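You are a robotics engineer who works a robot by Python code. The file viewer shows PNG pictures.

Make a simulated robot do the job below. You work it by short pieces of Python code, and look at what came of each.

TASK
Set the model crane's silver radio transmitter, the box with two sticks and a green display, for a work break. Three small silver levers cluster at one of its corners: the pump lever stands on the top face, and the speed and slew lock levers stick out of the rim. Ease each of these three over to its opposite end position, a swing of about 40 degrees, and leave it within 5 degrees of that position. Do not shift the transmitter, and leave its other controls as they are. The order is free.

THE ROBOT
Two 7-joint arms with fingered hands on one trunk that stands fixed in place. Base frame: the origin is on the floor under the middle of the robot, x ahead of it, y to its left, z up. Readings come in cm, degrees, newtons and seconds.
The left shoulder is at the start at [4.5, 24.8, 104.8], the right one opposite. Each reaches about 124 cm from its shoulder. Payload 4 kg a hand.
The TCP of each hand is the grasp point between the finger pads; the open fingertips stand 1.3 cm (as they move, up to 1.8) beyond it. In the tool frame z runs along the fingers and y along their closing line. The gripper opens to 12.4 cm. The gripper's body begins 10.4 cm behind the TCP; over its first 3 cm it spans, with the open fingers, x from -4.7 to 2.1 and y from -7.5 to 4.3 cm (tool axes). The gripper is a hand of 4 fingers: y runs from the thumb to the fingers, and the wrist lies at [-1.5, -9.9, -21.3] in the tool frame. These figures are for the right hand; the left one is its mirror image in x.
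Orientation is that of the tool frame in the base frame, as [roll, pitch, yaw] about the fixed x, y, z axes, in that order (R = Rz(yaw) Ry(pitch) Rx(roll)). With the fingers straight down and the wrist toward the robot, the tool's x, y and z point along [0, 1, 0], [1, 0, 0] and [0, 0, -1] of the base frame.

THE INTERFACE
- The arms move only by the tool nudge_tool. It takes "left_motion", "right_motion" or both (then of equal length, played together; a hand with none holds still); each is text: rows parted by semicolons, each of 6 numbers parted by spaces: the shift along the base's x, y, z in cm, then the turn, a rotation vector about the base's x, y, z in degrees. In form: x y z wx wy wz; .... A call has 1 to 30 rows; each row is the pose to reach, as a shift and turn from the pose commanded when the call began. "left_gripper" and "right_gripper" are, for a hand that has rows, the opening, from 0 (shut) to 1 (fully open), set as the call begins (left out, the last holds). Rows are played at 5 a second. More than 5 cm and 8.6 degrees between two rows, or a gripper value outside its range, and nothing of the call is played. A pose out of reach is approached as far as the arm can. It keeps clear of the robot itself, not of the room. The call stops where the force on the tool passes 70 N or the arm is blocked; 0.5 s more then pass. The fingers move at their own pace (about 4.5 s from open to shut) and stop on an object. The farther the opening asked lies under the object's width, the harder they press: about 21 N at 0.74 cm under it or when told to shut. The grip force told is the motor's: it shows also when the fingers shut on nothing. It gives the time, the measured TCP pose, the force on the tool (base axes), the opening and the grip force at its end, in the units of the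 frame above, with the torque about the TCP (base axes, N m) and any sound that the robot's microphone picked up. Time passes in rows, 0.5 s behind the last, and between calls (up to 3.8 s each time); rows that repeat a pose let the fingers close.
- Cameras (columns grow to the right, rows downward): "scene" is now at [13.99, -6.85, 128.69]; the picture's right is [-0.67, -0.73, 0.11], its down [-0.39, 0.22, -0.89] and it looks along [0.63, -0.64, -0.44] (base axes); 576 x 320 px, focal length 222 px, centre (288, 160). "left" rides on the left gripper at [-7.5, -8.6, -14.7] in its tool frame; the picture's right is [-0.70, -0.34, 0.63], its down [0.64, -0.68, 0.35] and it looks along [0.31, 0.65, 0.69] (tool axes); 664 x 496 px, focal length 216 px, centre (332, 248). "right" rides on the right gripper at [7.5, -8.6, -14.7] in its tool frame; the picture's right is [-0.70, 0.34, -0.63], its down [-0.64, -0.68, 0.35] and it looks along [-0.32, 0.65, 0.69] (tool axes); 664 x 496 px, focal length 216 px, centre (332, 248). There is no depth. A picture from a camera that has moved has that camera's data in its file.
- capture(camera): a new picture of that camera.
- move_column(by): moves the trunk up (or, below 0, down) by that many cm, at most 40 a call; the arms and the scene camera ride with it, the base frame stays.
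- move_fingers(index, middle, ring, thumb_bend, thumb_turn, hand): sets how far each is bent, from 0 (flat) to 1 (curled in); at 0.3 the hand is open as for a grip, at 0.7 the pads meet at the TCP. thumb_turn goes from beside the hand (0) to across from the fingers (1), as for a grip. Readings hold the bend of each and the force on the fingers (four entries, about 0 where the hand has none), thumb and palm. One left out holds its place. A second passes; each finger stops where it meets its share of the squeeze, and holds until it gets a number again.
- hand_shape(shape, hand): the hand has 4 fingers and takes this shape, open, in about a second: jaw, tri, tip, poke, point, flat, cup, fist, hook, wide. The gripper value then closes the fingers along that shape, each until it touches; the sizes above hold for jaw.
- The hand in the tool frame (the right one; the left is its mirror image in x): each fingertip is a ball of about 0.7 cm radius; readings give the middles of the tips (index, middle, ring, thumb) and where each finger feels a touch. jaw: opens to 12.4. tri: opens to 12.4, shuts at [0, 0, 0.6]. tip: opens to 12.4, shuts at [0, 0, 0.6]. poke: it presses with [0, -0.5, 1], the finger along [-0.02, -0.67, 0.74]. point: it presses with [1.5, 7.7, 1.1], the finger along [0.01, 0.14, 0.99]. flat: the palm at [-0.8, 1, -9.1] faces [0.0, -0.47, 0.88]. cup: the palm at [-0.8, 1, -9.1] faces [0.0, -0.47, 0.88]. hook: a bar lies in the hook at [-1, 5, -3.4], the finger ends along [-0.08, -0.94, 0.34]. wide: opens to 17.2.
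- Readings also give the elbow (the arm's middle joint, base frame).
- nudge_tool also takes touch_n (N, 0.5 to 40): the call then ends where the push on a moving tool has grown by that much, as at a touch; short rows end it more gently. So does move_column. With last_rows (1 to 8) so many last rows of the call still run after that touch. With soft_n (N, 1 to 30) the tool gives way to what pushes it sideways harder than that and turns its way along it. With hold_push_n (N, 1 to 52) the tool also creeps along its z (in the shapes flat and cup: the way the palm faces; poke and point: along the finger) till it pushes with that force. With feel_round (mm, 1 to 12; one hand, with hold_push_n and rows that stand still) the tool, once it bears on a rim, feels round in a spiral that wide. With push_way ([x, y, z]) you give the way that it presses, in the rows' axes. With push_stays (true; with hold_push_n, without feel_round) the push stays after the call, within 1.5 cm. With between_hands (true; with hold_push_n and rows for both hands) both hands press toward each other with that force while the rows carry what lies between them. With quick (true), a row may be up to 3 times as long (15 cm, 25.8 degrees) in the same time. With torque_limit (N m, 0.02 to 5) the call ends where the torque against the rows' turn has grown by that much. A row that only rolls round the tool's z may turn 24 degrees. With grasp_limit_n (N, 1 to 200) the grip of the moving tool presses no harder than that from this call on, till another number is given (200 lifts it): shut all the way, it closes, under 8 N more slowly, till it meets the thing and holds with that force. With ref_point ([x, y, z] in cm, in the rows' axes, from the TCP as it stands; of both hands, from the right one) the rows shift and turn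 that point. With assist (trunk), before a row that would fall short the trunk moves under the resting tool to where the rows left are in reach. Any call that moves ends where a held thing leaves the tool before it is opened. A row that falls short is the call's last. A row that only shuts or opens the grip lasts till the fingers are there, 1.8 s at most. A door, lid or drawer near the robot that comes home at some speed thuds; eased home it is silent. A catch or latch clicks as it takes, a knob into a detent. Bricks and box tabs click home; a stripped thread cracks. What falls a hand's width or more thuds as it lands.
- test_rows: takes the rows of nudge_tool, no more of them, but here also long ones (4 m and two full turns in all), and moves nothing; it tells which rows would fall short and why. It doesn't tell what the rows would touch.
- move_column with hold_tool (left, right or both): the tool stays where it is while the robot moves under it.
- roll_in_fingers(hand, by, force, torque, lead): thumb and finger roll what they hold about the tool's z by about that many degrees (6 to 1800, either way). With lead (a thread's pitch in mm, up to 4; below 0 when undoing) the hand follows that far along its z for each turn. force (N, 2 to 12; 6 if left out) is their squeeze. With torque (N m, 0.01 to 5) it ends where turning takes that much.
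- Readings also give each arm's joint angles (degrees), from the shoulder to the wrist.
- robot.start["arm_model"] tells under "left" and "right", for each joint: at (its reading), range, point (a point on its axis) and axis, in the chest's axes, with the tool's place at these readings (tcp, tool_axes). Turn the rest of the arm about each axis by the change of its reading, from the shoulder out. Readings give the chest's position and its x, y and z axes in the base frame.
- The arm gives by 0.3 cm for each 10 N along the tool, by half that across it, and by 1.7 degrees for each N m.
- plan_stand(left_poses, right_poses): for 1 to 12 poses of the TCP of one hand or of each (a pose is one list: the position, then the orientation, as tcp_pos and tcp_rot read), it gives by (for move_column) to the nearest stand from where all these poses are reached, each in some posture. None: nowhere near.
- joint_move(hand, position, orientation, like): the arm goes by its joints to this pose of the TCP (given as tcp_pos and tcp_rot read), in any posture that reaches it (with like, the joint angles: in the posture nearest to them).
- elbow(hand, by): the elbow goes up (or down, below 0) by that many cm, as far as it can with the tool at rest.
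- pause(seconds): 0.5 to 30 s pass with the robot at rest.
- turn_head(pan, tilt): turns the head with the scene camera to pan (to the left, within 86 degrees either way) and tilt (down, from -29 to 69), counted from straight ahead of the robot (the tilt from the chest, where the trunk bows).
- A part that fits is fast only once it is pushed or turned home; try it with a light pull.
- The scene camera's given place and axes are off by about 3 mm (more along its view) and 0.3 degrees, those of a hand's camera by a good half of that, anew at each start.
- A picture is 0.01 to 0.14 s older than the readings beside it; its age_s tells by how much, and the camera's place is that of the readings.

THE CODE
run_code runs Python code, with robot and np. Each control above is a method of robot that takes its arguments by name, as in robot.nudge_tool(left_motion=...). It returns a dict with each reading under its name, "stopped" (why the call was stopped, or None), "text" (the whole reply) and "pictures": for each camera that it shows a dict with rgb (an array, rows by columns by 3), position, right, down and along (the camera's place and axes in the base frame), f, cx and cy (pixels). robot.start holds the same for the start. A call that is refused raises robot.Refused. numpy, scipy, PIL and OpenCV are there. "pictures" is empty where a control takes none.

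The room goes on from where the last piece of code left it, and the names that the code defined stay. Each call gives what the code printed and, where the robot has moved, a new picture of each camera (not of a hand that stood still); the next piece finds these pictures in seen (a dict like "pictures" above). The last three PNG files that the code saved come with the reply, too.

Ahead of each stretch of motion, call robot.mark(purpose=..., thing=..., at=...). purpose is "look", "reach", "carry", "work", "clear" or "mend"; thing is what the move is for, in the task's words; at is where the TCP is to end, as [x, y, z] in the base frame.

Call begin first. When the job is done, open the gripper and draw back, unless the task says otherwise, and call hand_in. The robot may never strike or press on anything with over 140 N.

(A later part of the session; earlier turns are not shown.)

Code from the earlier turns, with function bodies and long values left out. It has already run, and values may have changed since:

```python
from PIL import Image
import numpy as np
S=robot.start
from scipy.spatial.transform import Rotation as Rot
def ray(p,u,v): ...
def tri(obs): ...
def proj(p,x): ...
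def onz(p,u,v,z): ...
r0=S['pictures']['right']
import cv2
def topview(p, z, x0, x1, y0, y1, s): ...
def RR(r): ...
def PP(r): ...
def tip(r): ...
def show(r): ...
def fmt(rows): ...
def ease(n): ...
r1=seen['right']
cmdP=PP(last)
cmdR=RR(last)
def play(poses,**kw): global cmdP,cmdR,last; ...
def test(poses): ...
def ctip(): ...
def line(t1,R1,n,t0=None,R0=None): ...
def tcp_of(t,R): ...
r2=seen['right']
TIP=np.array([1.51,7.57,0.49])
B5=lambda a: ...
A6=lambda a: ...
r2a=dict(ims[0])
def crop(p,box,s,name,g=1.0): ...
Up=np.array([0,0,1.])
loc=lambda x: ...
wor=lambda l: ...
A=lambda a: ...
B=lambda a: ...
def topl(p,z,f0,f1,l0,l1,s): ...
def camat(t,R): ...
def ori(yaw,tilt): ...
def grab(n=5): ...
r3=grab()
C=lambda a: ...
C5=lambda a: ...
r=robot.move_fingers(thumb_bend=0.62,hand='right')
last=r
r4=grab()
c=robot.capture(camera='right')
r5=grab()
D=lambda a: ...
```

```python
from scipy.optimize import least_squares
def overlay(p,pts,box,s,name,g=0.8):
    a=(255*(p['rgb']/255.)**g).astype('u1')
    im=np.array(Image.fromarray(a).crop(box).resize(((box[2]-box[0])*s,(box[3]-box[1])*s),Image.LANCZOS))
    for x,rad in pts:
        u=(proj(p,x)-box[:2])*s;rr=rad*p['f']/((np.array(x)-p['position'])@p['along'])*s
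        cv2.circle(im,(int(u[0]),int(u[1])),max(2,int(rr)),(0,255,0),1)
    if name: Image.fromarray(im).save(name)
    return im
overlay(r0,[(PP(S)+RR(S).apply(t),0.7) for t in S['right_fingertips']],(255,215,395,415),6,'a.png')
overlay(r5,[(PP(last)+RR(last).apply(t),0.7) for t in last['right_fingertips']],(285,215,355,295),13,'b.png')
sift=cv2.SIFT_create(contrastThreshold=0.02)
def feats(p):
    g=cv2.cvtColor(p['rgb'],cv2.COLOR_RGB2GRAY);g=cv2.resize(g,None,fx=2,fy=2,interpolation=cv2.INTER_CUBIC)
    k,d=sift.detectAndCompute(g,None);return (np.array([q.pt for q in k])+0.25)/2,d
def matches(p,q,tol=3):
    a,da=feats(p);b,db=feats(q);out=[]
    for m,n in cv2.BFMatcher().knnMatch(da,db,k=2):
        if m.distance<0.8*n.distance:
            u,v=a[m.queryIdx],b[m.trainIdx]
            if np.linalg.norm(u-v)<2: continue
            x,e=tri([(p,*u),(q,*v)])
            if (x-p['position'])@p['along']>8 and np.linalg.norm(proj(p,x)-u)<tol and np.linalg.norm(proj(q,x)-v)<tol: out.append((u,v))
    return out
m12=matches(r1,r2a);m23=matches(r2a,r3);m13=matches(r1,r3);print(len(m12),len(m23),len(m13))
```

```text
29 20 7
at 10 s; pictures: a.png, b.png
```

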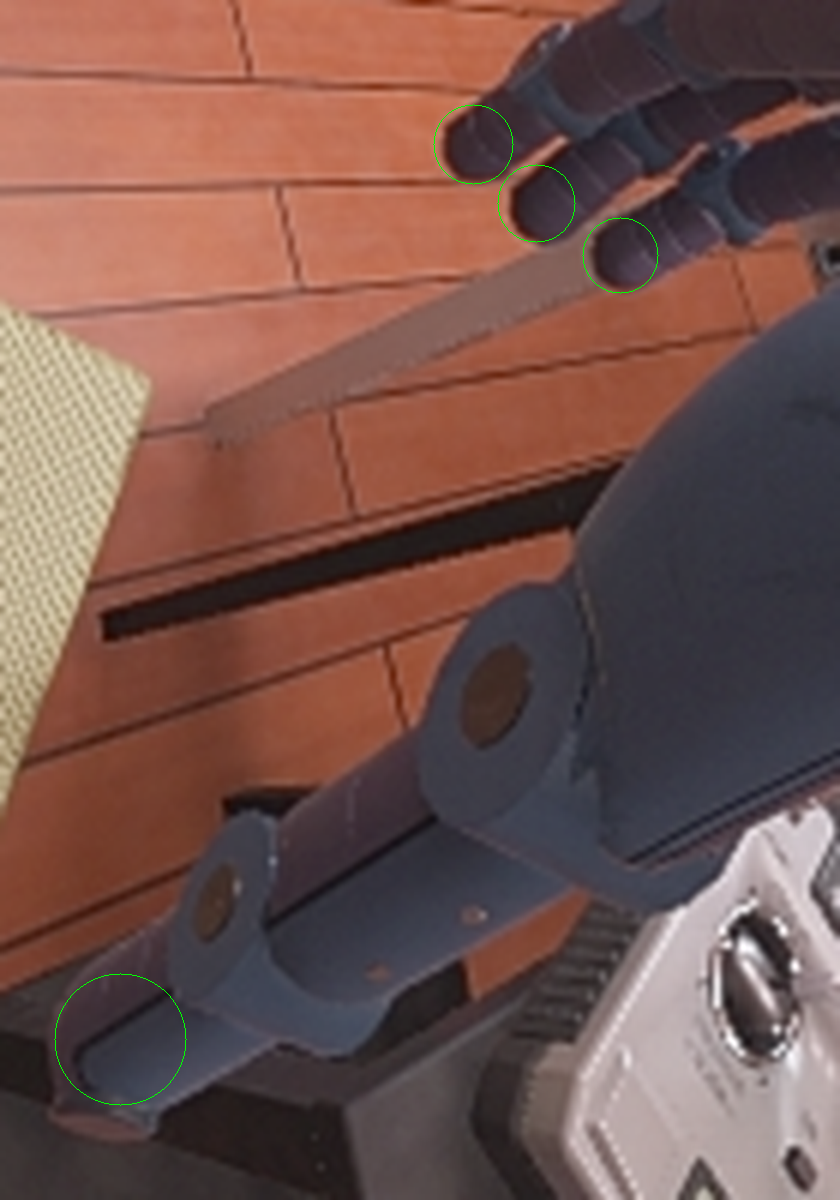

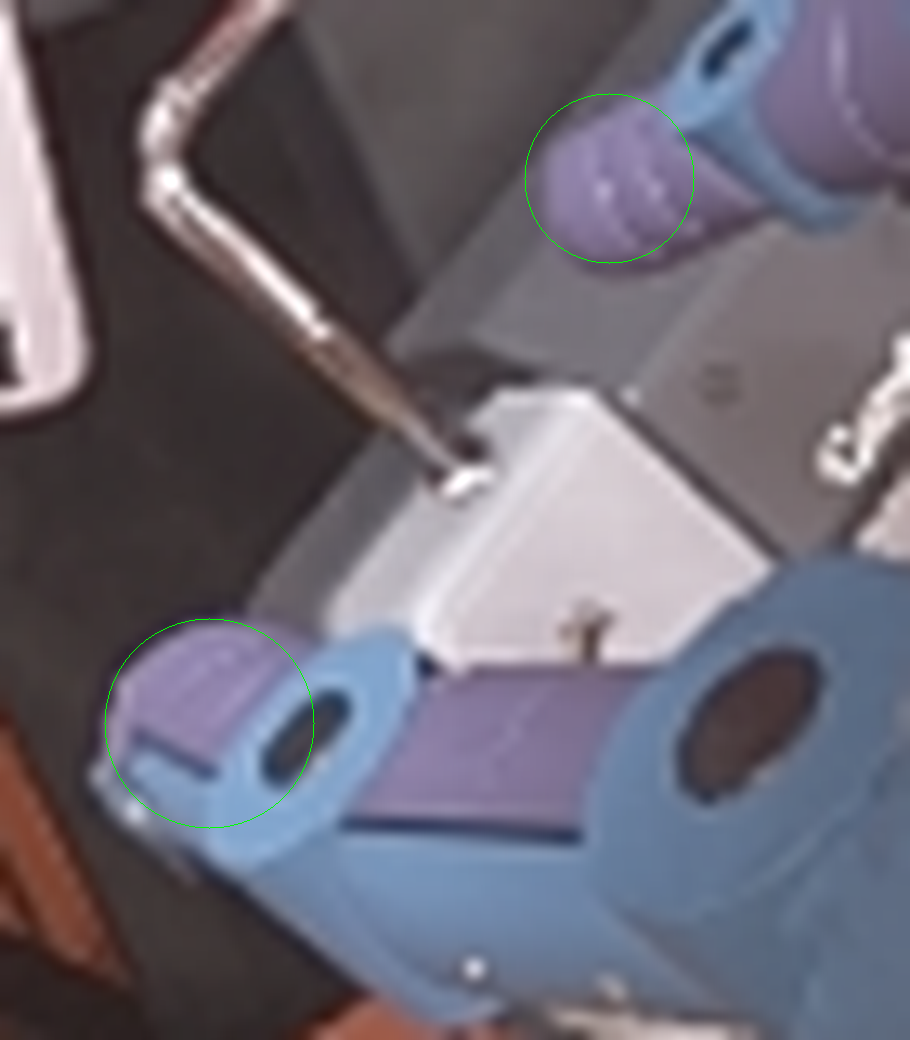

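```python
views={'1':r1,'2':r2a,'3':r3,'4':r5}
def corr(p,m,e=np.zeros(6)):
    Rc=np.stack([p['right'],p['down'],p['along']],1)
    q=dict(p);q['position']=p['position']+Rc@(m[:3]+e[:3]);Rn=Rc@Rot.from_rotvec(m[3:]+e[3:],degrees=True).as_matrix()
    q['right'],q['down'],q['along']=Rn.T;return q
tracks=[[('1',*u),('2',*v)] for u,v in m12]+[[('2',*u),('3',*v)] for u,v in m23]+[[('1',*u),('3',*v)] for u,v in m13]
nm=lambda k,o:(k,o[1],o[2])
man={'pump base':[nm('2',B((545,775))),nm('3',C((885,785)))],'pump tip':[nm('2',B((628,492))),nm('3',D((678,715)))],
'long tip':[nm('1',A((700,370))),nm('2',B((445,170))),nm('3',C((545,328)))],'long base':[nm('2',B((520,500))),nm('3',D((530,545)))],
'short base':[nm('2',B((280,735))),nm('3',C((672,870)))],'short tip':[nm('1',A((410,285))),nm('2',B((182,522))),nm('3',C((533,845)))],
'handle l':[nm('1',A((520,395))),nm('2',B((305,135))),nm('3',C((352,75)))],'handle r':[nm('2',B5((472,252))),nm('3',C5((492,45)))],
'r base':[nm('1',A6((640,472))),nm('2',B5((622,362))),nm('3',C5((722,118)))],'r tip':[nm('1',A6((695,488))),nm('2',B5((678,351))),nm('3',C5((795,110)))],
'screw':[nm('1',A((695,905))),nm('2',B((868,555))),nm('3',D((830,445)))]}
tracks+=list(man.values())
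tipw=tip(last)
def res(z):
    m=z[:6];V={k:corr(views[k],m,z[6+6*i:12+6*i]) for i,k in enumerate('123')}
    out=[m[:3]/0.18,m[3:]/0.18,z[6:]/np.tile([.03,.03,.03,.06,.06,.06],3)]
    for t in tracks:
        x,_=tri([(V[k],u,v) for k,u,v in t])
        for k,u,v in t: out.append((proj(V[k],x)-[u,v])/0.5)
    out.append((proj(corr(r5,m),tipw)-proj(r5,tipw)-[0.9,0.7])/0.35)
    return np.concatenate(out)
sol=least_squares(res,np.zeros(24),loss='soft_l1');z=sol.x;mount=z[:6];print(mount,np.sqrt(np.diag(np.linalg.inv(sol.jac.T@sol.jac)))[:6])
V={k:corr(views[k],mount,z[6+6*i:12+6*i]) for i,k in enumerate('123')}
G={}
for n,t in man.items():
    x,e=tri([(V[k],u,v) for k,u,v in t]);G[n]=loc(x);print(n,loc(x),e)
for n in('pump','long','short','r'):
    d=G[n+' tip']-G[n+' base'];print(n,np.linalg.norm(d).round(2),'az',np.degrees(np.arctan2(d[1],d[0])).round(),'el',np.degrees(np.arcsin(d[2]/np.linalg.norm(d))).round())
```

```text
[-0.07  0.02 -0.25  0.17 -0.06 -0.08] [0.05 0.06 0.13 0.12 0.07 0.12]
pump base [0.11 0.25 0.08] [0. 0.]
pump tip [1.42 0.23 2.03] [0.03 0.03]
long tip [ 4.51 -0.55  0.35] [0.06 0.09 0.04]
long base [ 2.28 -0.84 -0.68] [0.04 0.04]
short base [ 0.9   1.72 -0.5 ] [0. 0.]
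short tip [2.19 2.37 0.25] [0.05 0.06 0.03]
handle l [ 6.3  -2.11 -3.32] [0.04 0.06 0.04]
handle r [  6.08 -11.36  -2.86] [0.02 0.02]
r base [  0.09 -13.65  -0.08] [0.04 0.06 0.04]
r tip [ -0.44 -13.46   2.51] [0.05 0.05 0.01]
screw [ 1.07 -2.95  0.33] [0.07 0.07 0.03]
pump 2.34 az -1.0 el 56.0
long 2.47 az 8.0 el 25.0
short 1.62 az 27.0 el 27.0
r 2.65 az 160.0 el 78.0
at 10 s; pictures: none, as the robot has not moved
```

```python
Rw=ori(-21.5,12)
t=wor((4.05,-0.68,1.45))
robot.mark(purpose='reach',thing='long lever on the far rim (speed or slew lock lever)',at=tcp_of(t,Rw))
def curve(ctrl,R1,n):
    # Bezier through local control points, from the commanded tip
    from math import comb
    P=[loc(ctip())]+[np.array(c,float) for c in ctrl];k=len(P)-1
    rv=(R1*cmdR.inv()).as_rotvec()
    return [(wor(sum(comb(k,i)*s**i*(1-s)**(k-i)*P[i] for i in range(k+1))),Rot.from_rotvec(rv*s)*cmdR) for s in ease(n)]
r=play(curve([(4.05,-0.68,2.8),(4.05,-0.68,1.45)],Rw,8))
print(loc(tip(r)),r['right_bend'])
def look(name='a.png',box=(290,200,370,280),s=13):
    p=corr(grab(),mount)
    pts=[(wor(G[k]),0.0) for k in G if k.split()[0] in('pump','long','short')]
    overlay(p,pts,box,s,name);return p
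r6=look()
```

```text
t 12.3 stop None tcp [65.6, -86.37, 77.0] [-167.9, 0.3, -21.3] tip [ 64.35 -93.72  74.93] F [-0.2, 0.7, 1.3] ff [0.0, 0.0, 0.0, 0.0, 0.1, 0.0]
  joints [-31.4, 115.4, 11.4, 76.9, 92.8, -72.8, 112.9] elbow [22.27, -71.39, 119.59] tips [[1.51, 7.57, 0.49], [-0.86, -1.14, -6.97], [-2.39, -1.36, -7.6], [2.1, -2.36, 0.71]]
[ 4.   -0.48  1.68] [0.25, 1.0, 1.0, 0.62, 0.89]
at 12 s; pictures: scene, right, a.png
```

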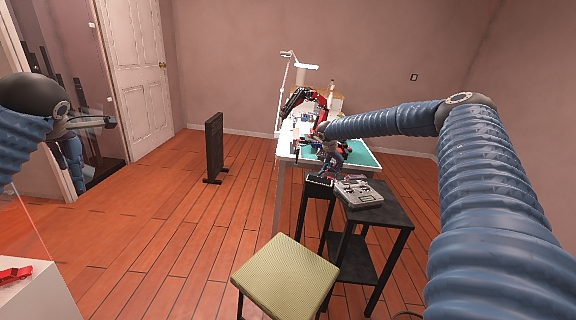

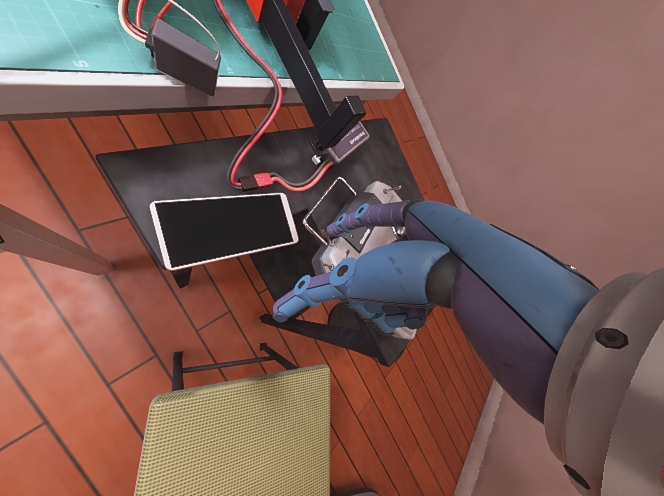

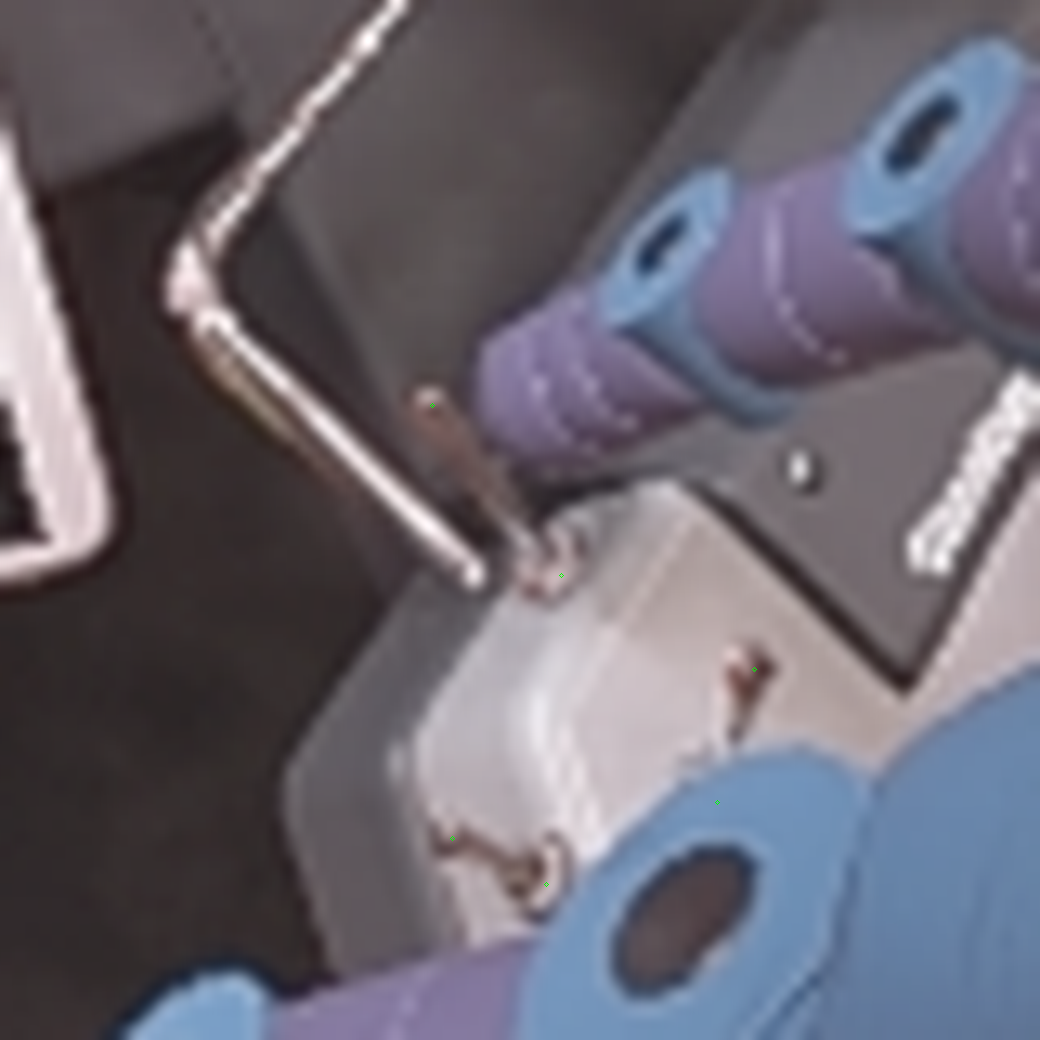

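```python
V['6']=r6
E=lambda a,k='6':(k,290+a[0]/13,200+a[1]/13)
for n,a in [('long tip',(432,405)),('long base',(550,570)),('pump tip',(750,668)),('short tip',(447,835)),('short base',(540,878))]:
    man[n].append(E(a));x,e=tri([(V[k],u,v) for k,u,v in man[n]]);G[n]=loc(x);print(n,loc(x),e)
def anchor():
    global cmdP,cmdR
    cmdP=PP(last);cmdR=RR(last)
anchor()
def steps(pts,step):
    P=[loc(ctip())]+[np.array(p,float) for p in pts];out=[]
    st=step if isinstance(step,(list,tuple)) else [step]*len(pts)
    for a,b,s in zip(P,P[1:],st):
        n=max(1,int(np.ceil(np.linalg.norm(b-a)/s)))
        out+=[(wor(a+(b-a)*(i+1)/n),cmdR) for i in range(n)]
    return out
robot.mark(purpose='work',thing='long lever on the far rim (speed or slew lock lever)',at=tcp_of(wor((4.15,-0.66,-0.35)),cmdR))
r=play(steps([(4.05,-0.63,1.15),(4.13,-0.66,-0.15)],[0.2,0.1]),touch_n=3.0)
print(loc(tip(r)));print('\n'.join(l for l in r['text'].split('\n') if not l.startswith('left')))
r7=look()
```

```text
long tip [ 4.51 -0.55  0.35] [0.06 0.09 0.03 0.01]
long base [ 2.3  -0.88 -0.76] [0.06 0.05 0.06]
pump tip [1.42 0.22 2.  ] [0.02 0.04 0.02]
short tip [2.2  2.36 0.22] [0.05 0.05 0.05 0.03]
short base [ 0.91  1.7  -0.54] [0.01 0.04 0.04]
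t 16.1 stop None tcp [65.63, -86.73, 75.08] [-167.9, 0.3, -21.3] tip [ 64.37 -94.22  72.89] F [0.7, 0.1, -0.5] ff [0.0, 0.0, 0.0, 0.0, 0.0, 0.0]
  joints [-33.7, 115.4, 12.0, 76.3, 92.9, -71.2, 113.3] elbow [22.9, -71.53, 118.91] tips [[1.56, 7.73, 0.57], [-0.86, -1.14, -6.97], [-2.39, -1.36, -7.6], [2.1, -2.36, 0.71]]
[ 4.21 -0.95 -0.36]
time: 16.1
right_tcp_pos: [65.63, -86.73, 75.08]
right_tcp_rot: [-167.9, 0.3, -21.3]
right_force: [0.7, 0.1, -0.5]
right_wrist_torque: [-0.03, 0.0, 0.0]
right_gripper_width: 8.47
right_grasp_force: 0.1
right_shape: fingers
right_bend: [0.25, 1.0, 1.0, 0.62, 0.89]
right_finger forces: [0.0, 0.0, 0.0, 0.0, 0.0, 0.0]
right_fingertips: [[1.56, 7.73, 0.57], [-0.86, -1.14, -6.97], [-2.39, -1.36, -7.6], [2.1, -2.36, 0.71]]
right_joint angles: [-33.7, 115.4, 12.0, 76.3, 92.9, -71.2, 113.3]
right_elbow: [22.9, -71.53, 118.91]
right joints allow a turn about the tool's z of: [100.0, -180.0]
trunk travel left (down, up): [-21.3, 26.5]
chest position: [1.19, -0.49, 105.24]
chest axes: [[0.9847, 0.0008, -0.1744], [0.0, 1.0, 0.0046], [0.1744, -0.0045, 0.9847]]
head pan, tilt: [-43.1, 18.7]
heard: click
at 16 s; pictures: scene, right, a.png
```

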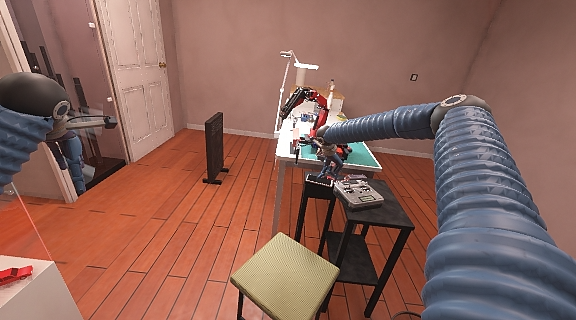

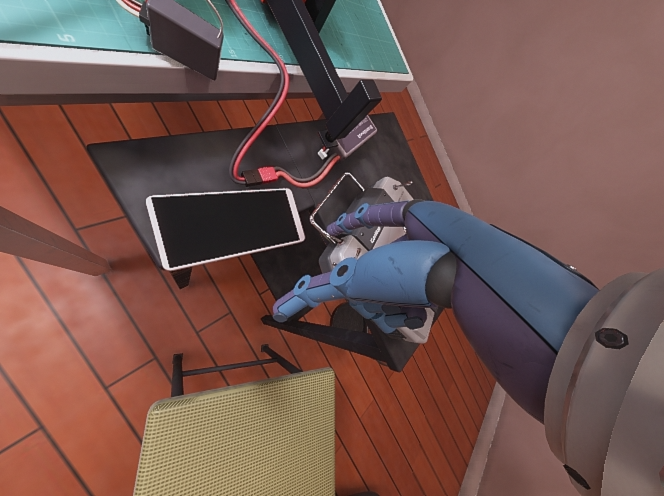

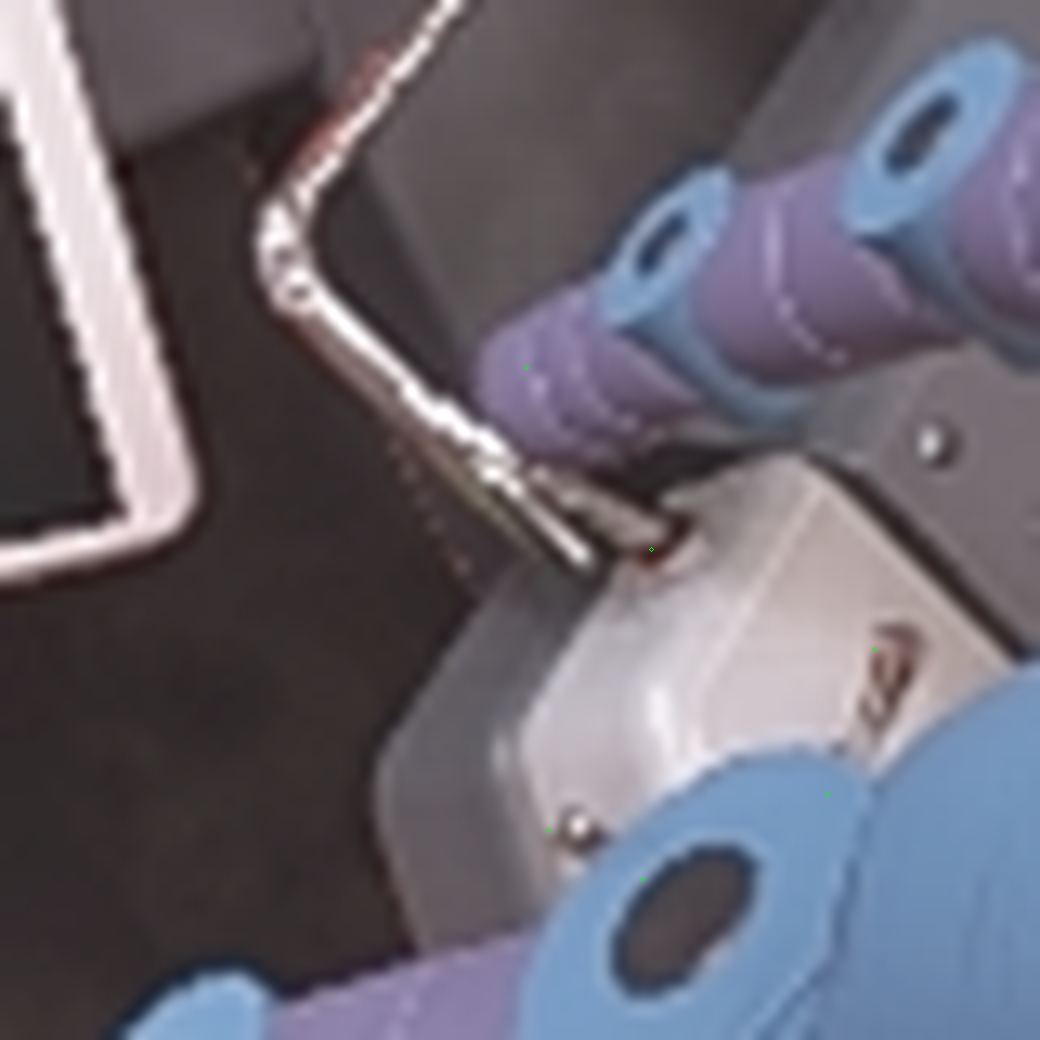

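```python
G['phone']=loc(tri([(V['2'],*B5((183,328))[1:]),(V['3'],*C5((255,375))[1:])])[0])
pts=[(wor(G[k]),0.0) for k in G]
ptsl=[(wor(np.array([2.35,-0.75,-0.6])+2.35*np.array([np.cos(a),0.05,np.sin(a)])),0.0) for a in np.radians([0,-10,-20,-30])]
a=overlay(r6,pts,(290,170,410,285),7,None);b=overlay(r7,pts+ptsl,(290,170,410,285),7,None)
Image.fromarray(np.hstack([a,b])).save('a.png')
overlay(r7,pts+ptsl,(312,218,352,258),25,'b.png')
Image.fromarray(np.vstack([np.hstack([topl(p,z,-2,10,-14,5,32) for p in (r6,r7)]) for z in (0,-4.3)])).save('c.png')
```

```text
at 16 s; pictures: a.png, b.png, c.png
```

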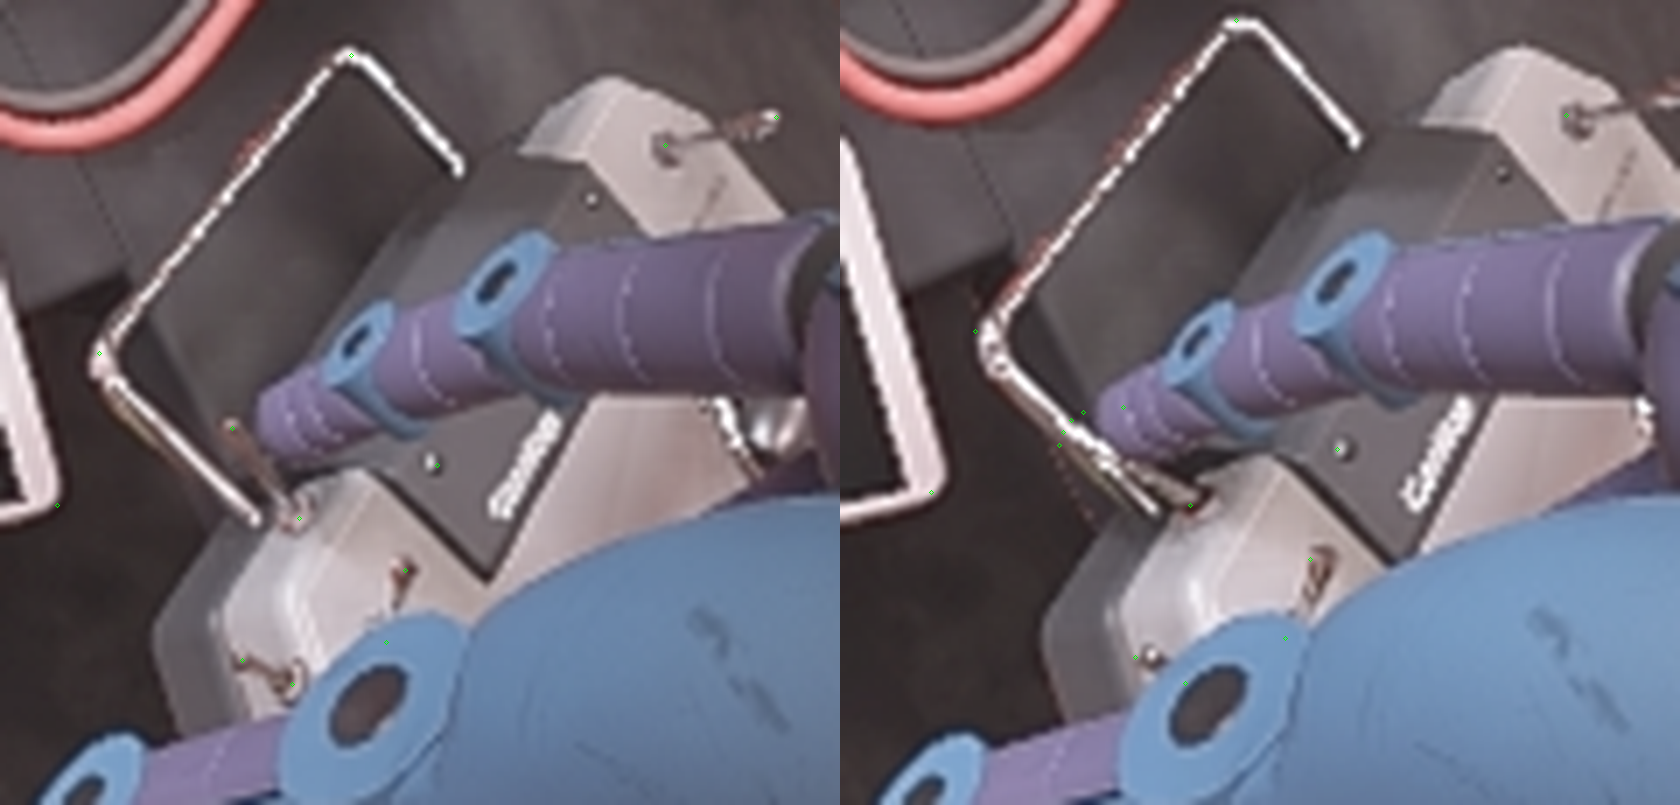

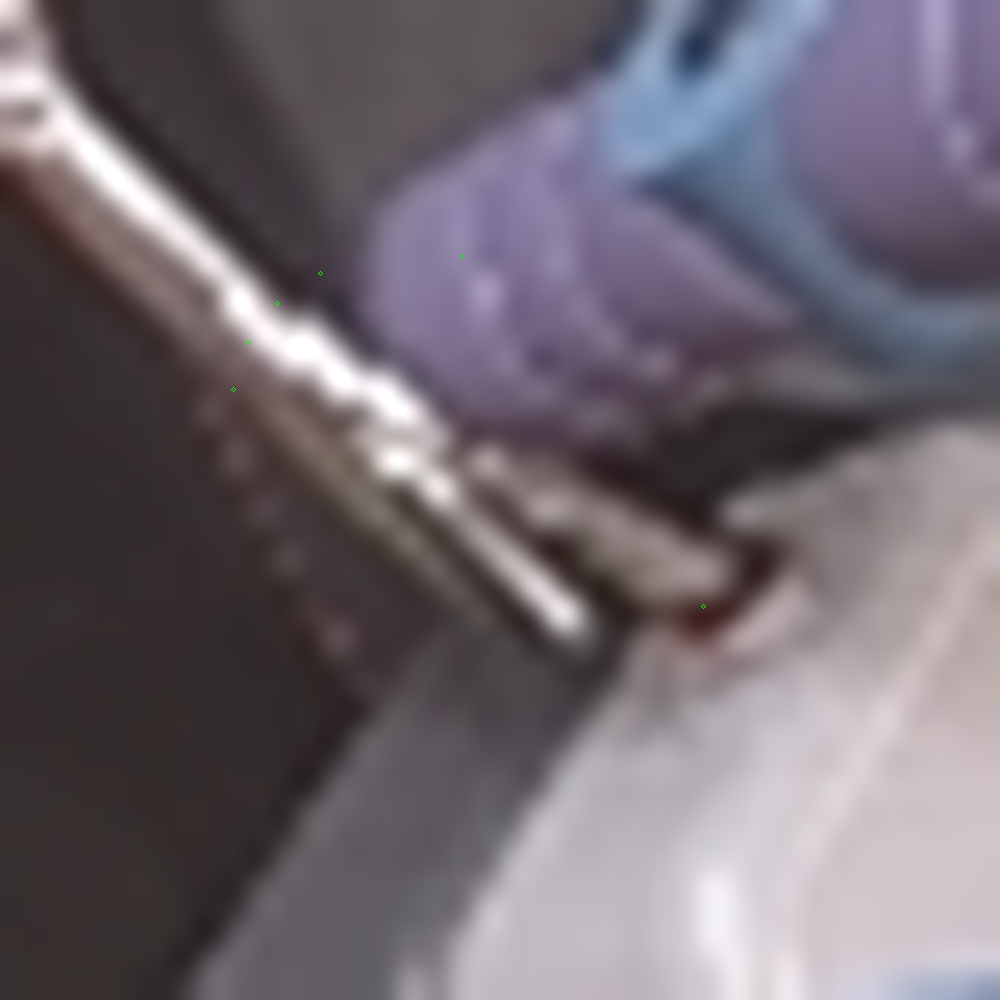

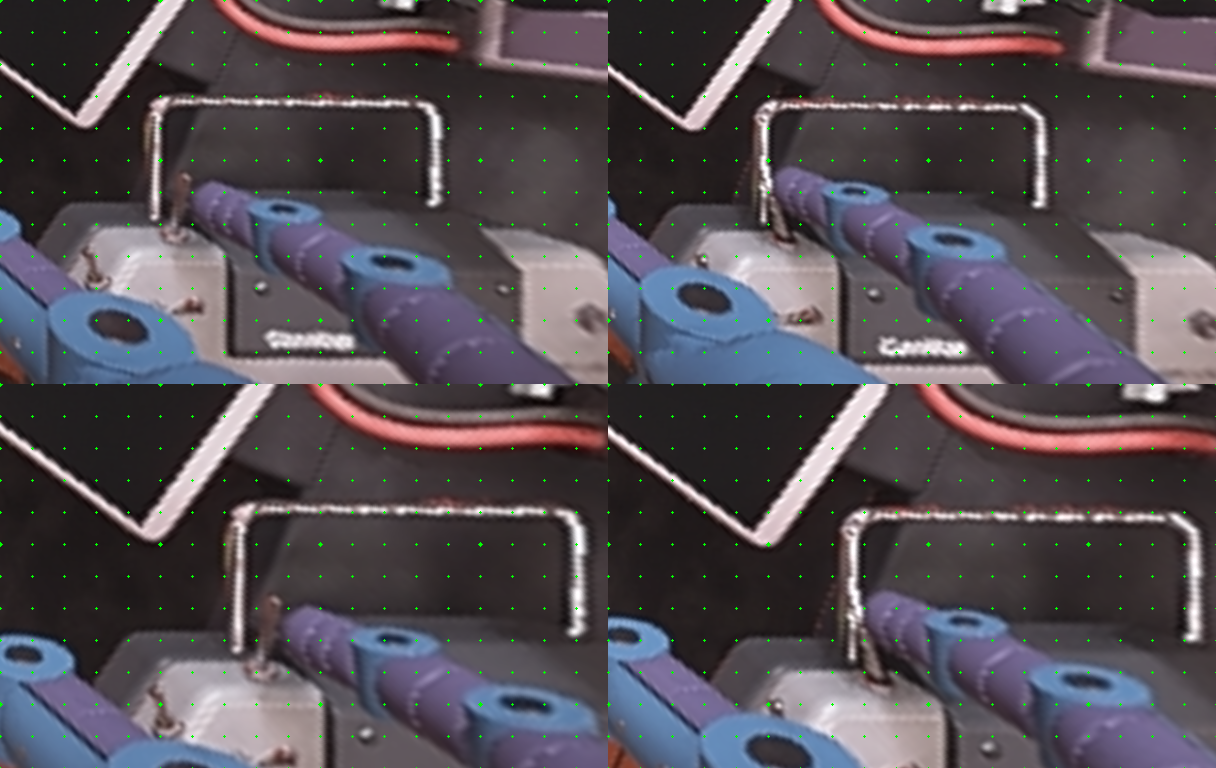

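```python
r=play(steps([(4.13,-0.66,-0.45)],0.05),touch_n=1.5)
print(loc(tip(r)),[l for l in r['text'].split('\n') if 'heard' in l or 'touch' in l])
r8=corr(grab(),mount)
Image.fromarray(np.hstack([overlay(p,[],(312,218,352,258),20,None) for p in(r7,r8)])).save('b.png')
```

```text
t 17.6 stop None tcp [65.64, -86.83, 74.91] [-167.9, 0.3, -21.3] tip [ 64.38 -94.32  72.72] F [0.5, -0.3, -0.1] ff [0.1, 0.0, 0.1, 0.0, 0.0, 0.1]
  joints [-34.3, 115.4, 12.1, 76.0, 93.0, -70.9, 113.3] elbow [23.03, -71.54, 118.5] tips [[1.56, 7.73, 0.57], [-0.86, -1.14, -6.97], [-2.39, -1.36, -7.6], [2.1, -2.36, 0.71]]
[ 4.26 -1.04 -0.53] []
at 18 s; pictures: scene, right, b.png
```

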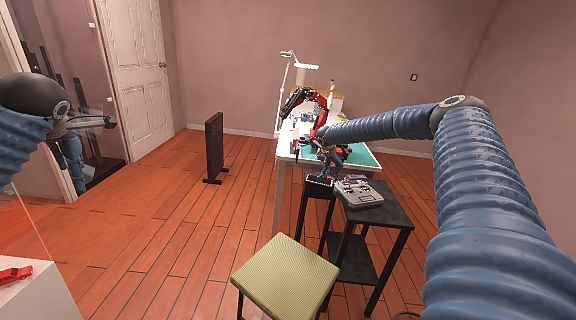

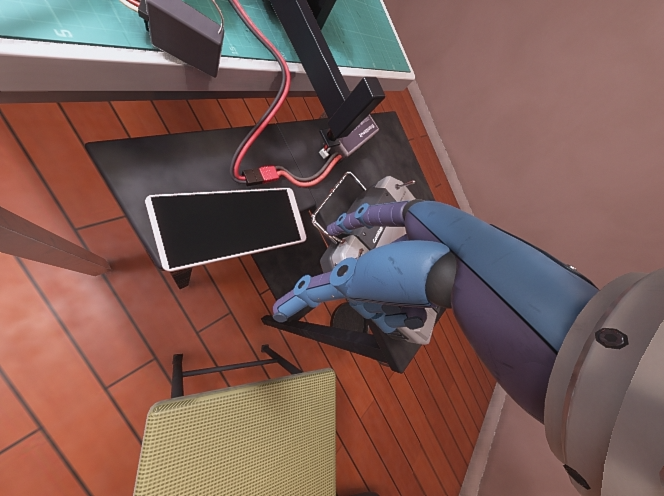

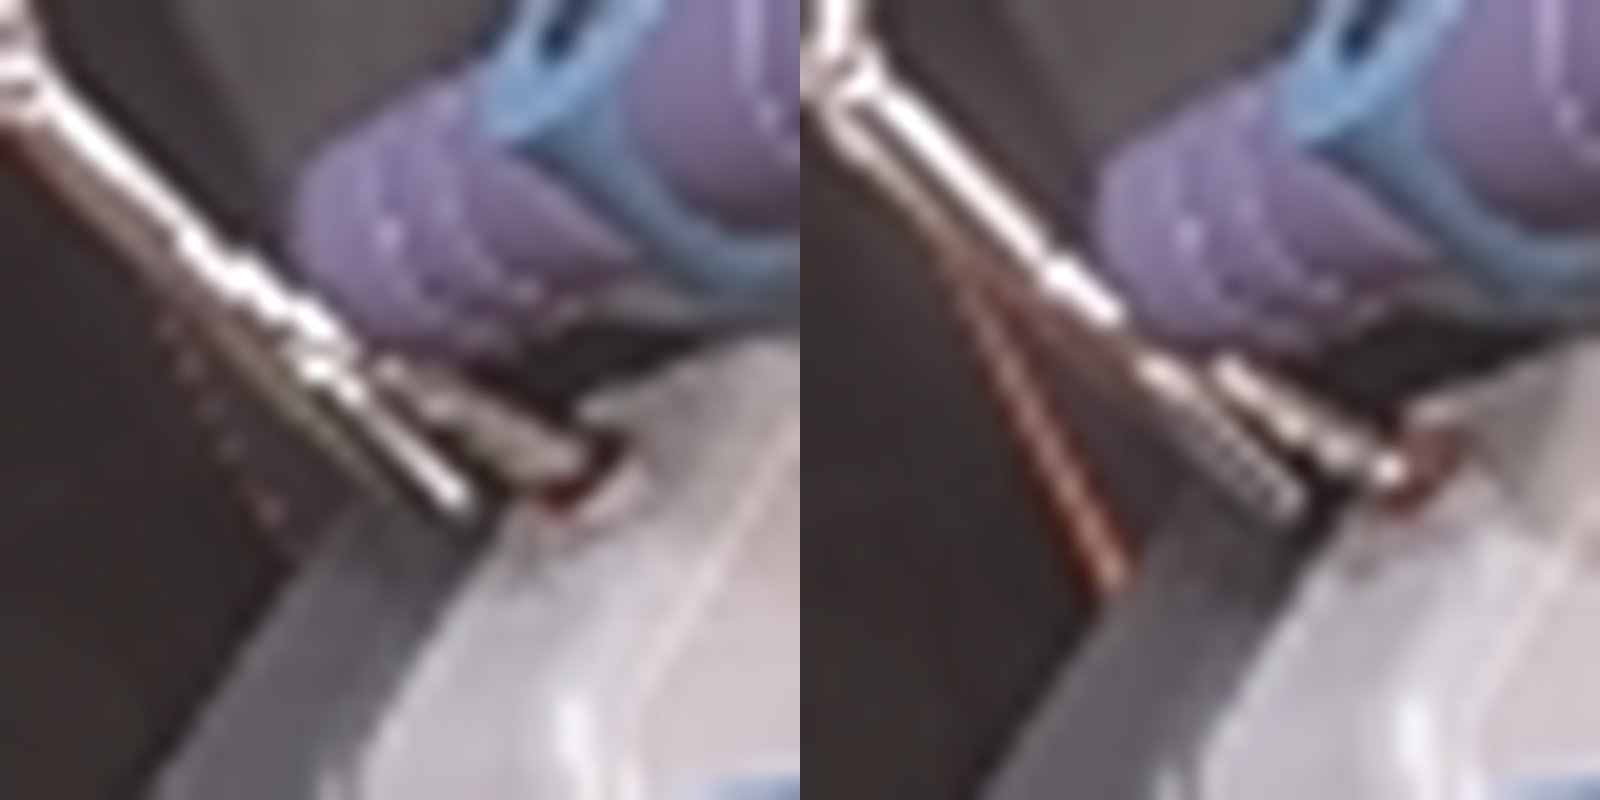

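```python
robot.mark(purpose='reach',thing='short lever on the corner rim (speed or slew lock lever)',at=tcp_of(wor((2.0,2.35,1.65)),cmdR))
r=play(curve([(4.2,-0.6,1.8),(4.0,2.7,2.3),(2.0,2.35,1.65)],cmdR,10))
ltip=lambda r:loc(PP(r)+RR(r).apply(TIP))
print(ltip(r),[l for l in r['text'].split('\n') if 'heard' in l or 'touch' in l])
r9=look(box=(300,185,380,265))
```

```text
t 20.1 stop None tcp [64.76, -83.09, 76.96] [-167.9, 0.3, -21.3] tip [ 63.5  -90.58  74.77] F [0.0, 0.1, -0.9] ff [0.0, 0.1, 0.0, 0.0, 0.1, 0.1]
  joints [-28.3, 114.8, 10.1, 82.4, 91.1, -74.1, 117.3] elbow [21.06, -71.86, 119.94] tips [[1.56, 7.73, 0.57], [-0.86, -1.14, -6.97], [-2.39, -1.36, -7.6], [2.1, -2.36, 0.71]]
[2.02 2.26 1.64] []
at 20 s; pictures: scene, right, a.png
```

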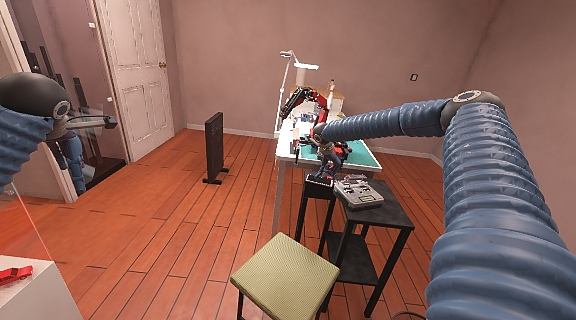

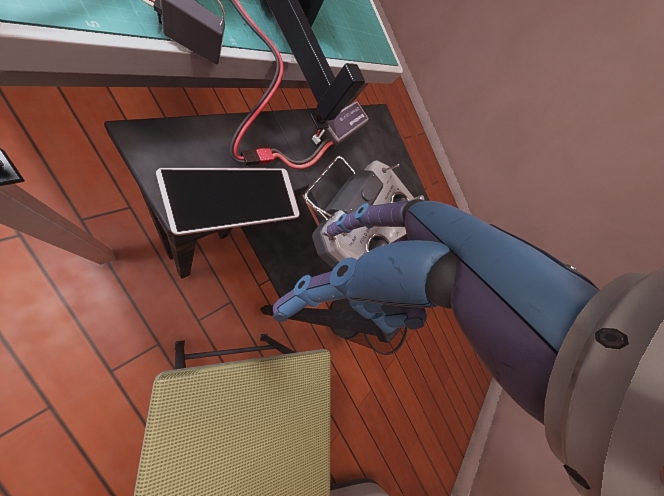

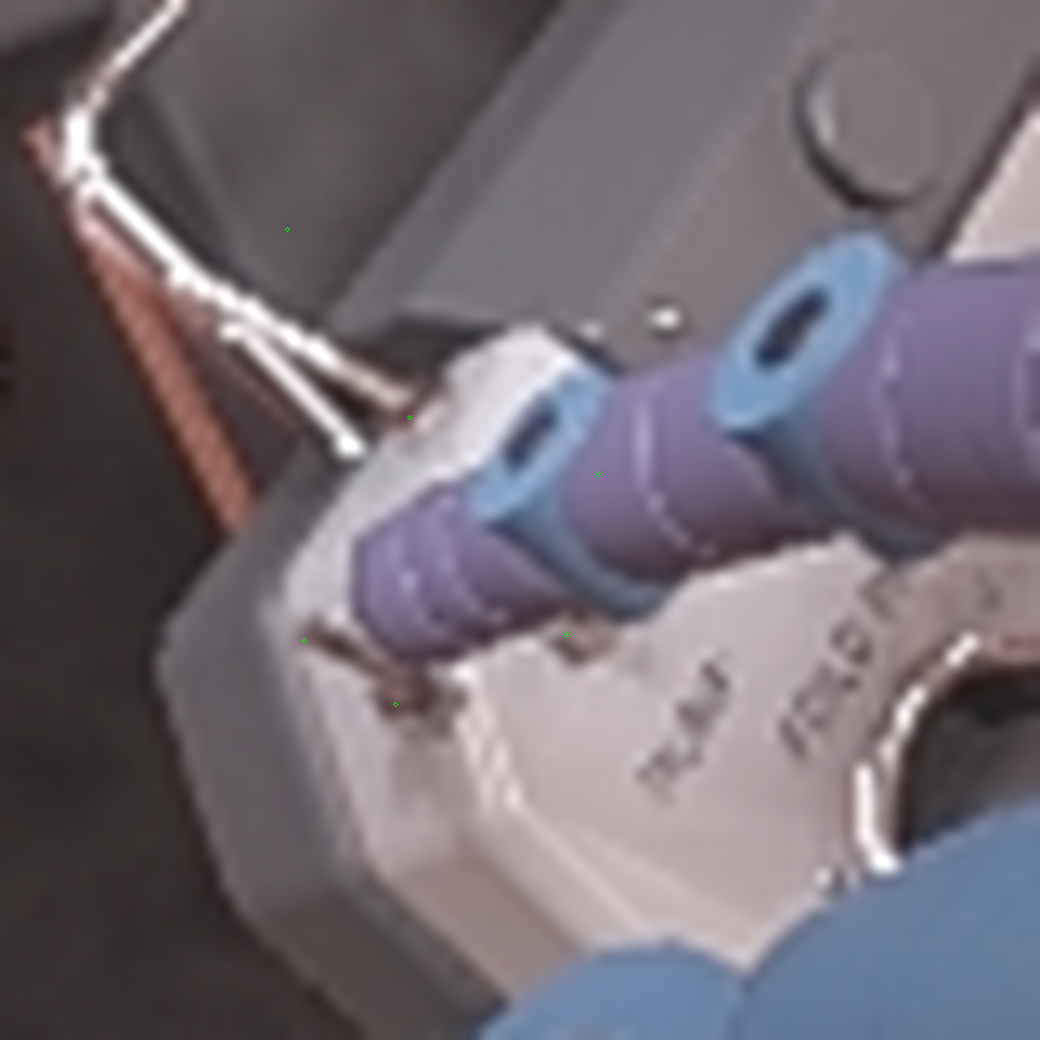

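```python
robot.mark(purpose='work',thing='short lever on the corner rim (speed or slew lock lever)',at=tcp_of(wor((2.14,2.38,0.1)),cmdR))
r=play(steps([(1.98,2.3,1.25),(2.14,2.38,0.1)],[0.2,0.085]),touch_n=3.0)
print(ltip(r),[l for l in r['text'].split('\n') if 'heard' in l or 'touch' in l])
r10=look(box=(300,185,380,265))
```

```text
t 23.9 stop None tcp [65.03, -83.22, 75.45] [-167.9, 0.3, -21.3] tip [ 63.73 -90.66  73.45] F [-0.9, -0.1, 0.3] ff [0.0, 0.0, 0.0, 0.0, 0.0, 0.1]
  joints [-30.4, 114.9, 10.7, 81.9, 91.1, -72.7, 117.7] elbow [21.67, -71.63, 119.6] tips [[1.5, 7.66, 0.4], [-0.86, -1.14, -6.97], [-2.39, -1.36, -7.6], [2.1, -2.36, 0.71]]
[2.32 2.24 0.13] ['heard: click']
at 24 s; pictures: scene, right, a.png
```

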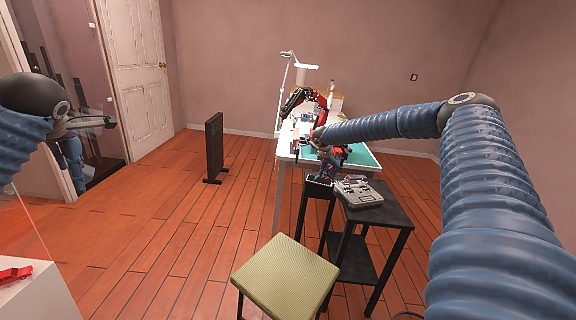

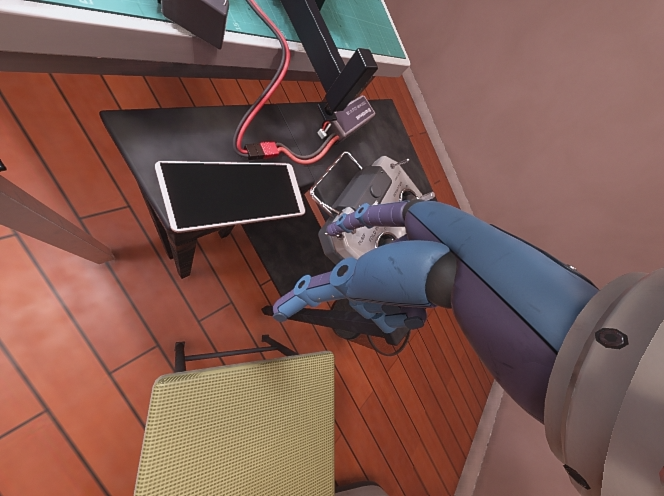

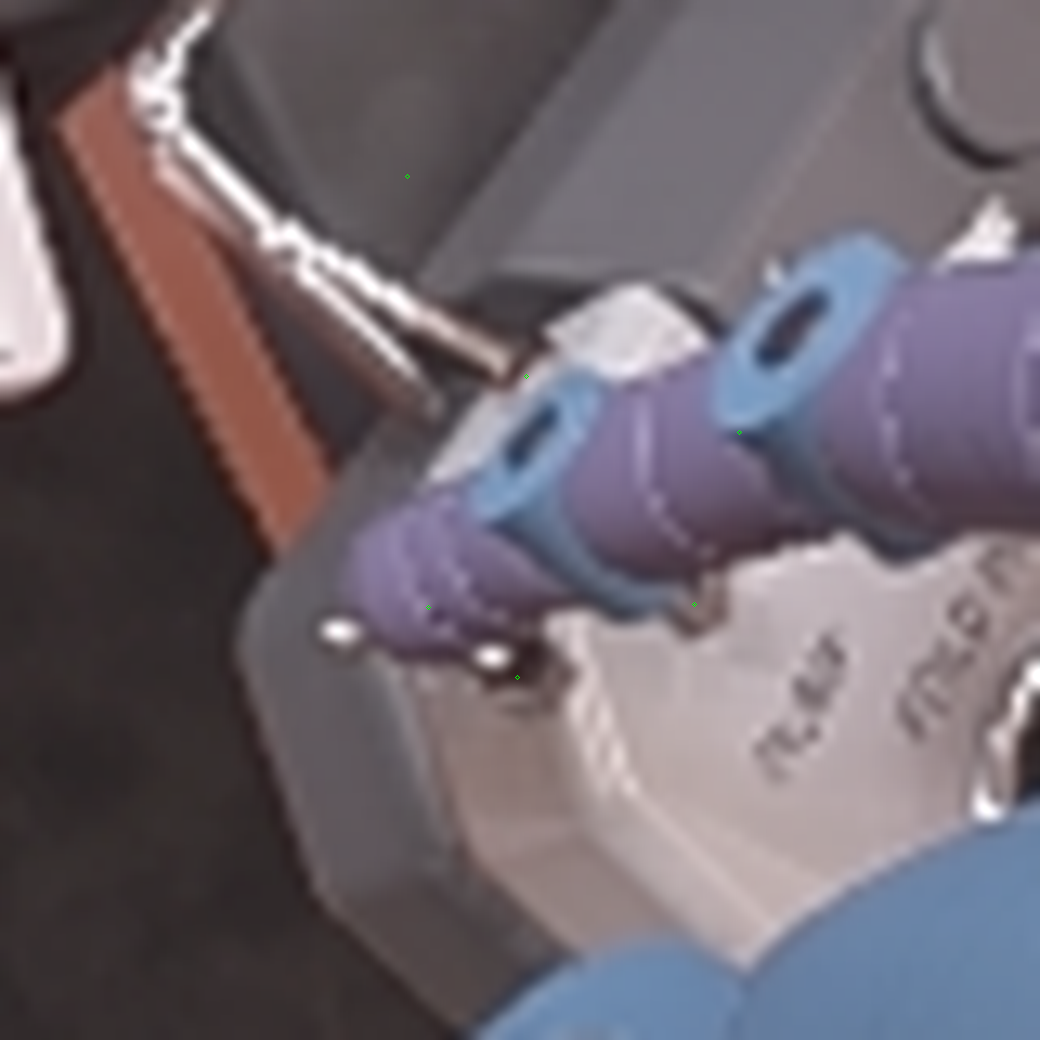

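```python
h=np.array([np.cos(np.radians(27)),np.sin(np.radians(27)),0])
for a in (27,7,0,-7,-13,-20):
    x=G['short base']+1.63*(h*np.cos(np.radians(a))+Up*np.sin(np.radians(a)));print(a,(proj(r10,wor(x))-[300,185])*13)
robot.mark(purpose='reach',thing='pump lever',at=tcp_of(wor((2.7,0.3,1.8)),cmdR))
r=play(curve([(2.3,2.4,1.7),(3.2,1.5,1.8),(2.7,0.3,1.8)],cmdR,8))
print(ltip(r),[l for l in r['text'].split('\n') if 'heard' in l or 'touch' in l])
r11=look(box=(300,195,380,275))
```

```text
27 [426.31 608.44]
7 [373.72 619.27]
0 [359.7  624.79]
-7 [348.29 631.03]
-13 [340.69 636.88]
-20 [334.43 644.17]
t 25.8 stop None tcp [64.72, -85.36, 77.02] [-167.8, 0.3, -21.3] tip [ 63.42 -92.8   75.  ] F [-0.5, -0.2, 0.8] ff [0.0, 0.0, 0.1, 0.0, 0.0, 0.0]
  joints [-28.9, 114.3, 10.4, 79.8, 91.3, -73.7, 114.7] elbow [20.82, -71.87, 119.92] tips [[1.5, 7.66, 0.4], [-0.86, -1.14, -6.97], [-2.39, -1.36, -7.6], [2.1, -2.36, 0.71]]
[2.81 0.14 1.68] []
at 26 s; pictures: scene, right, a.png
```

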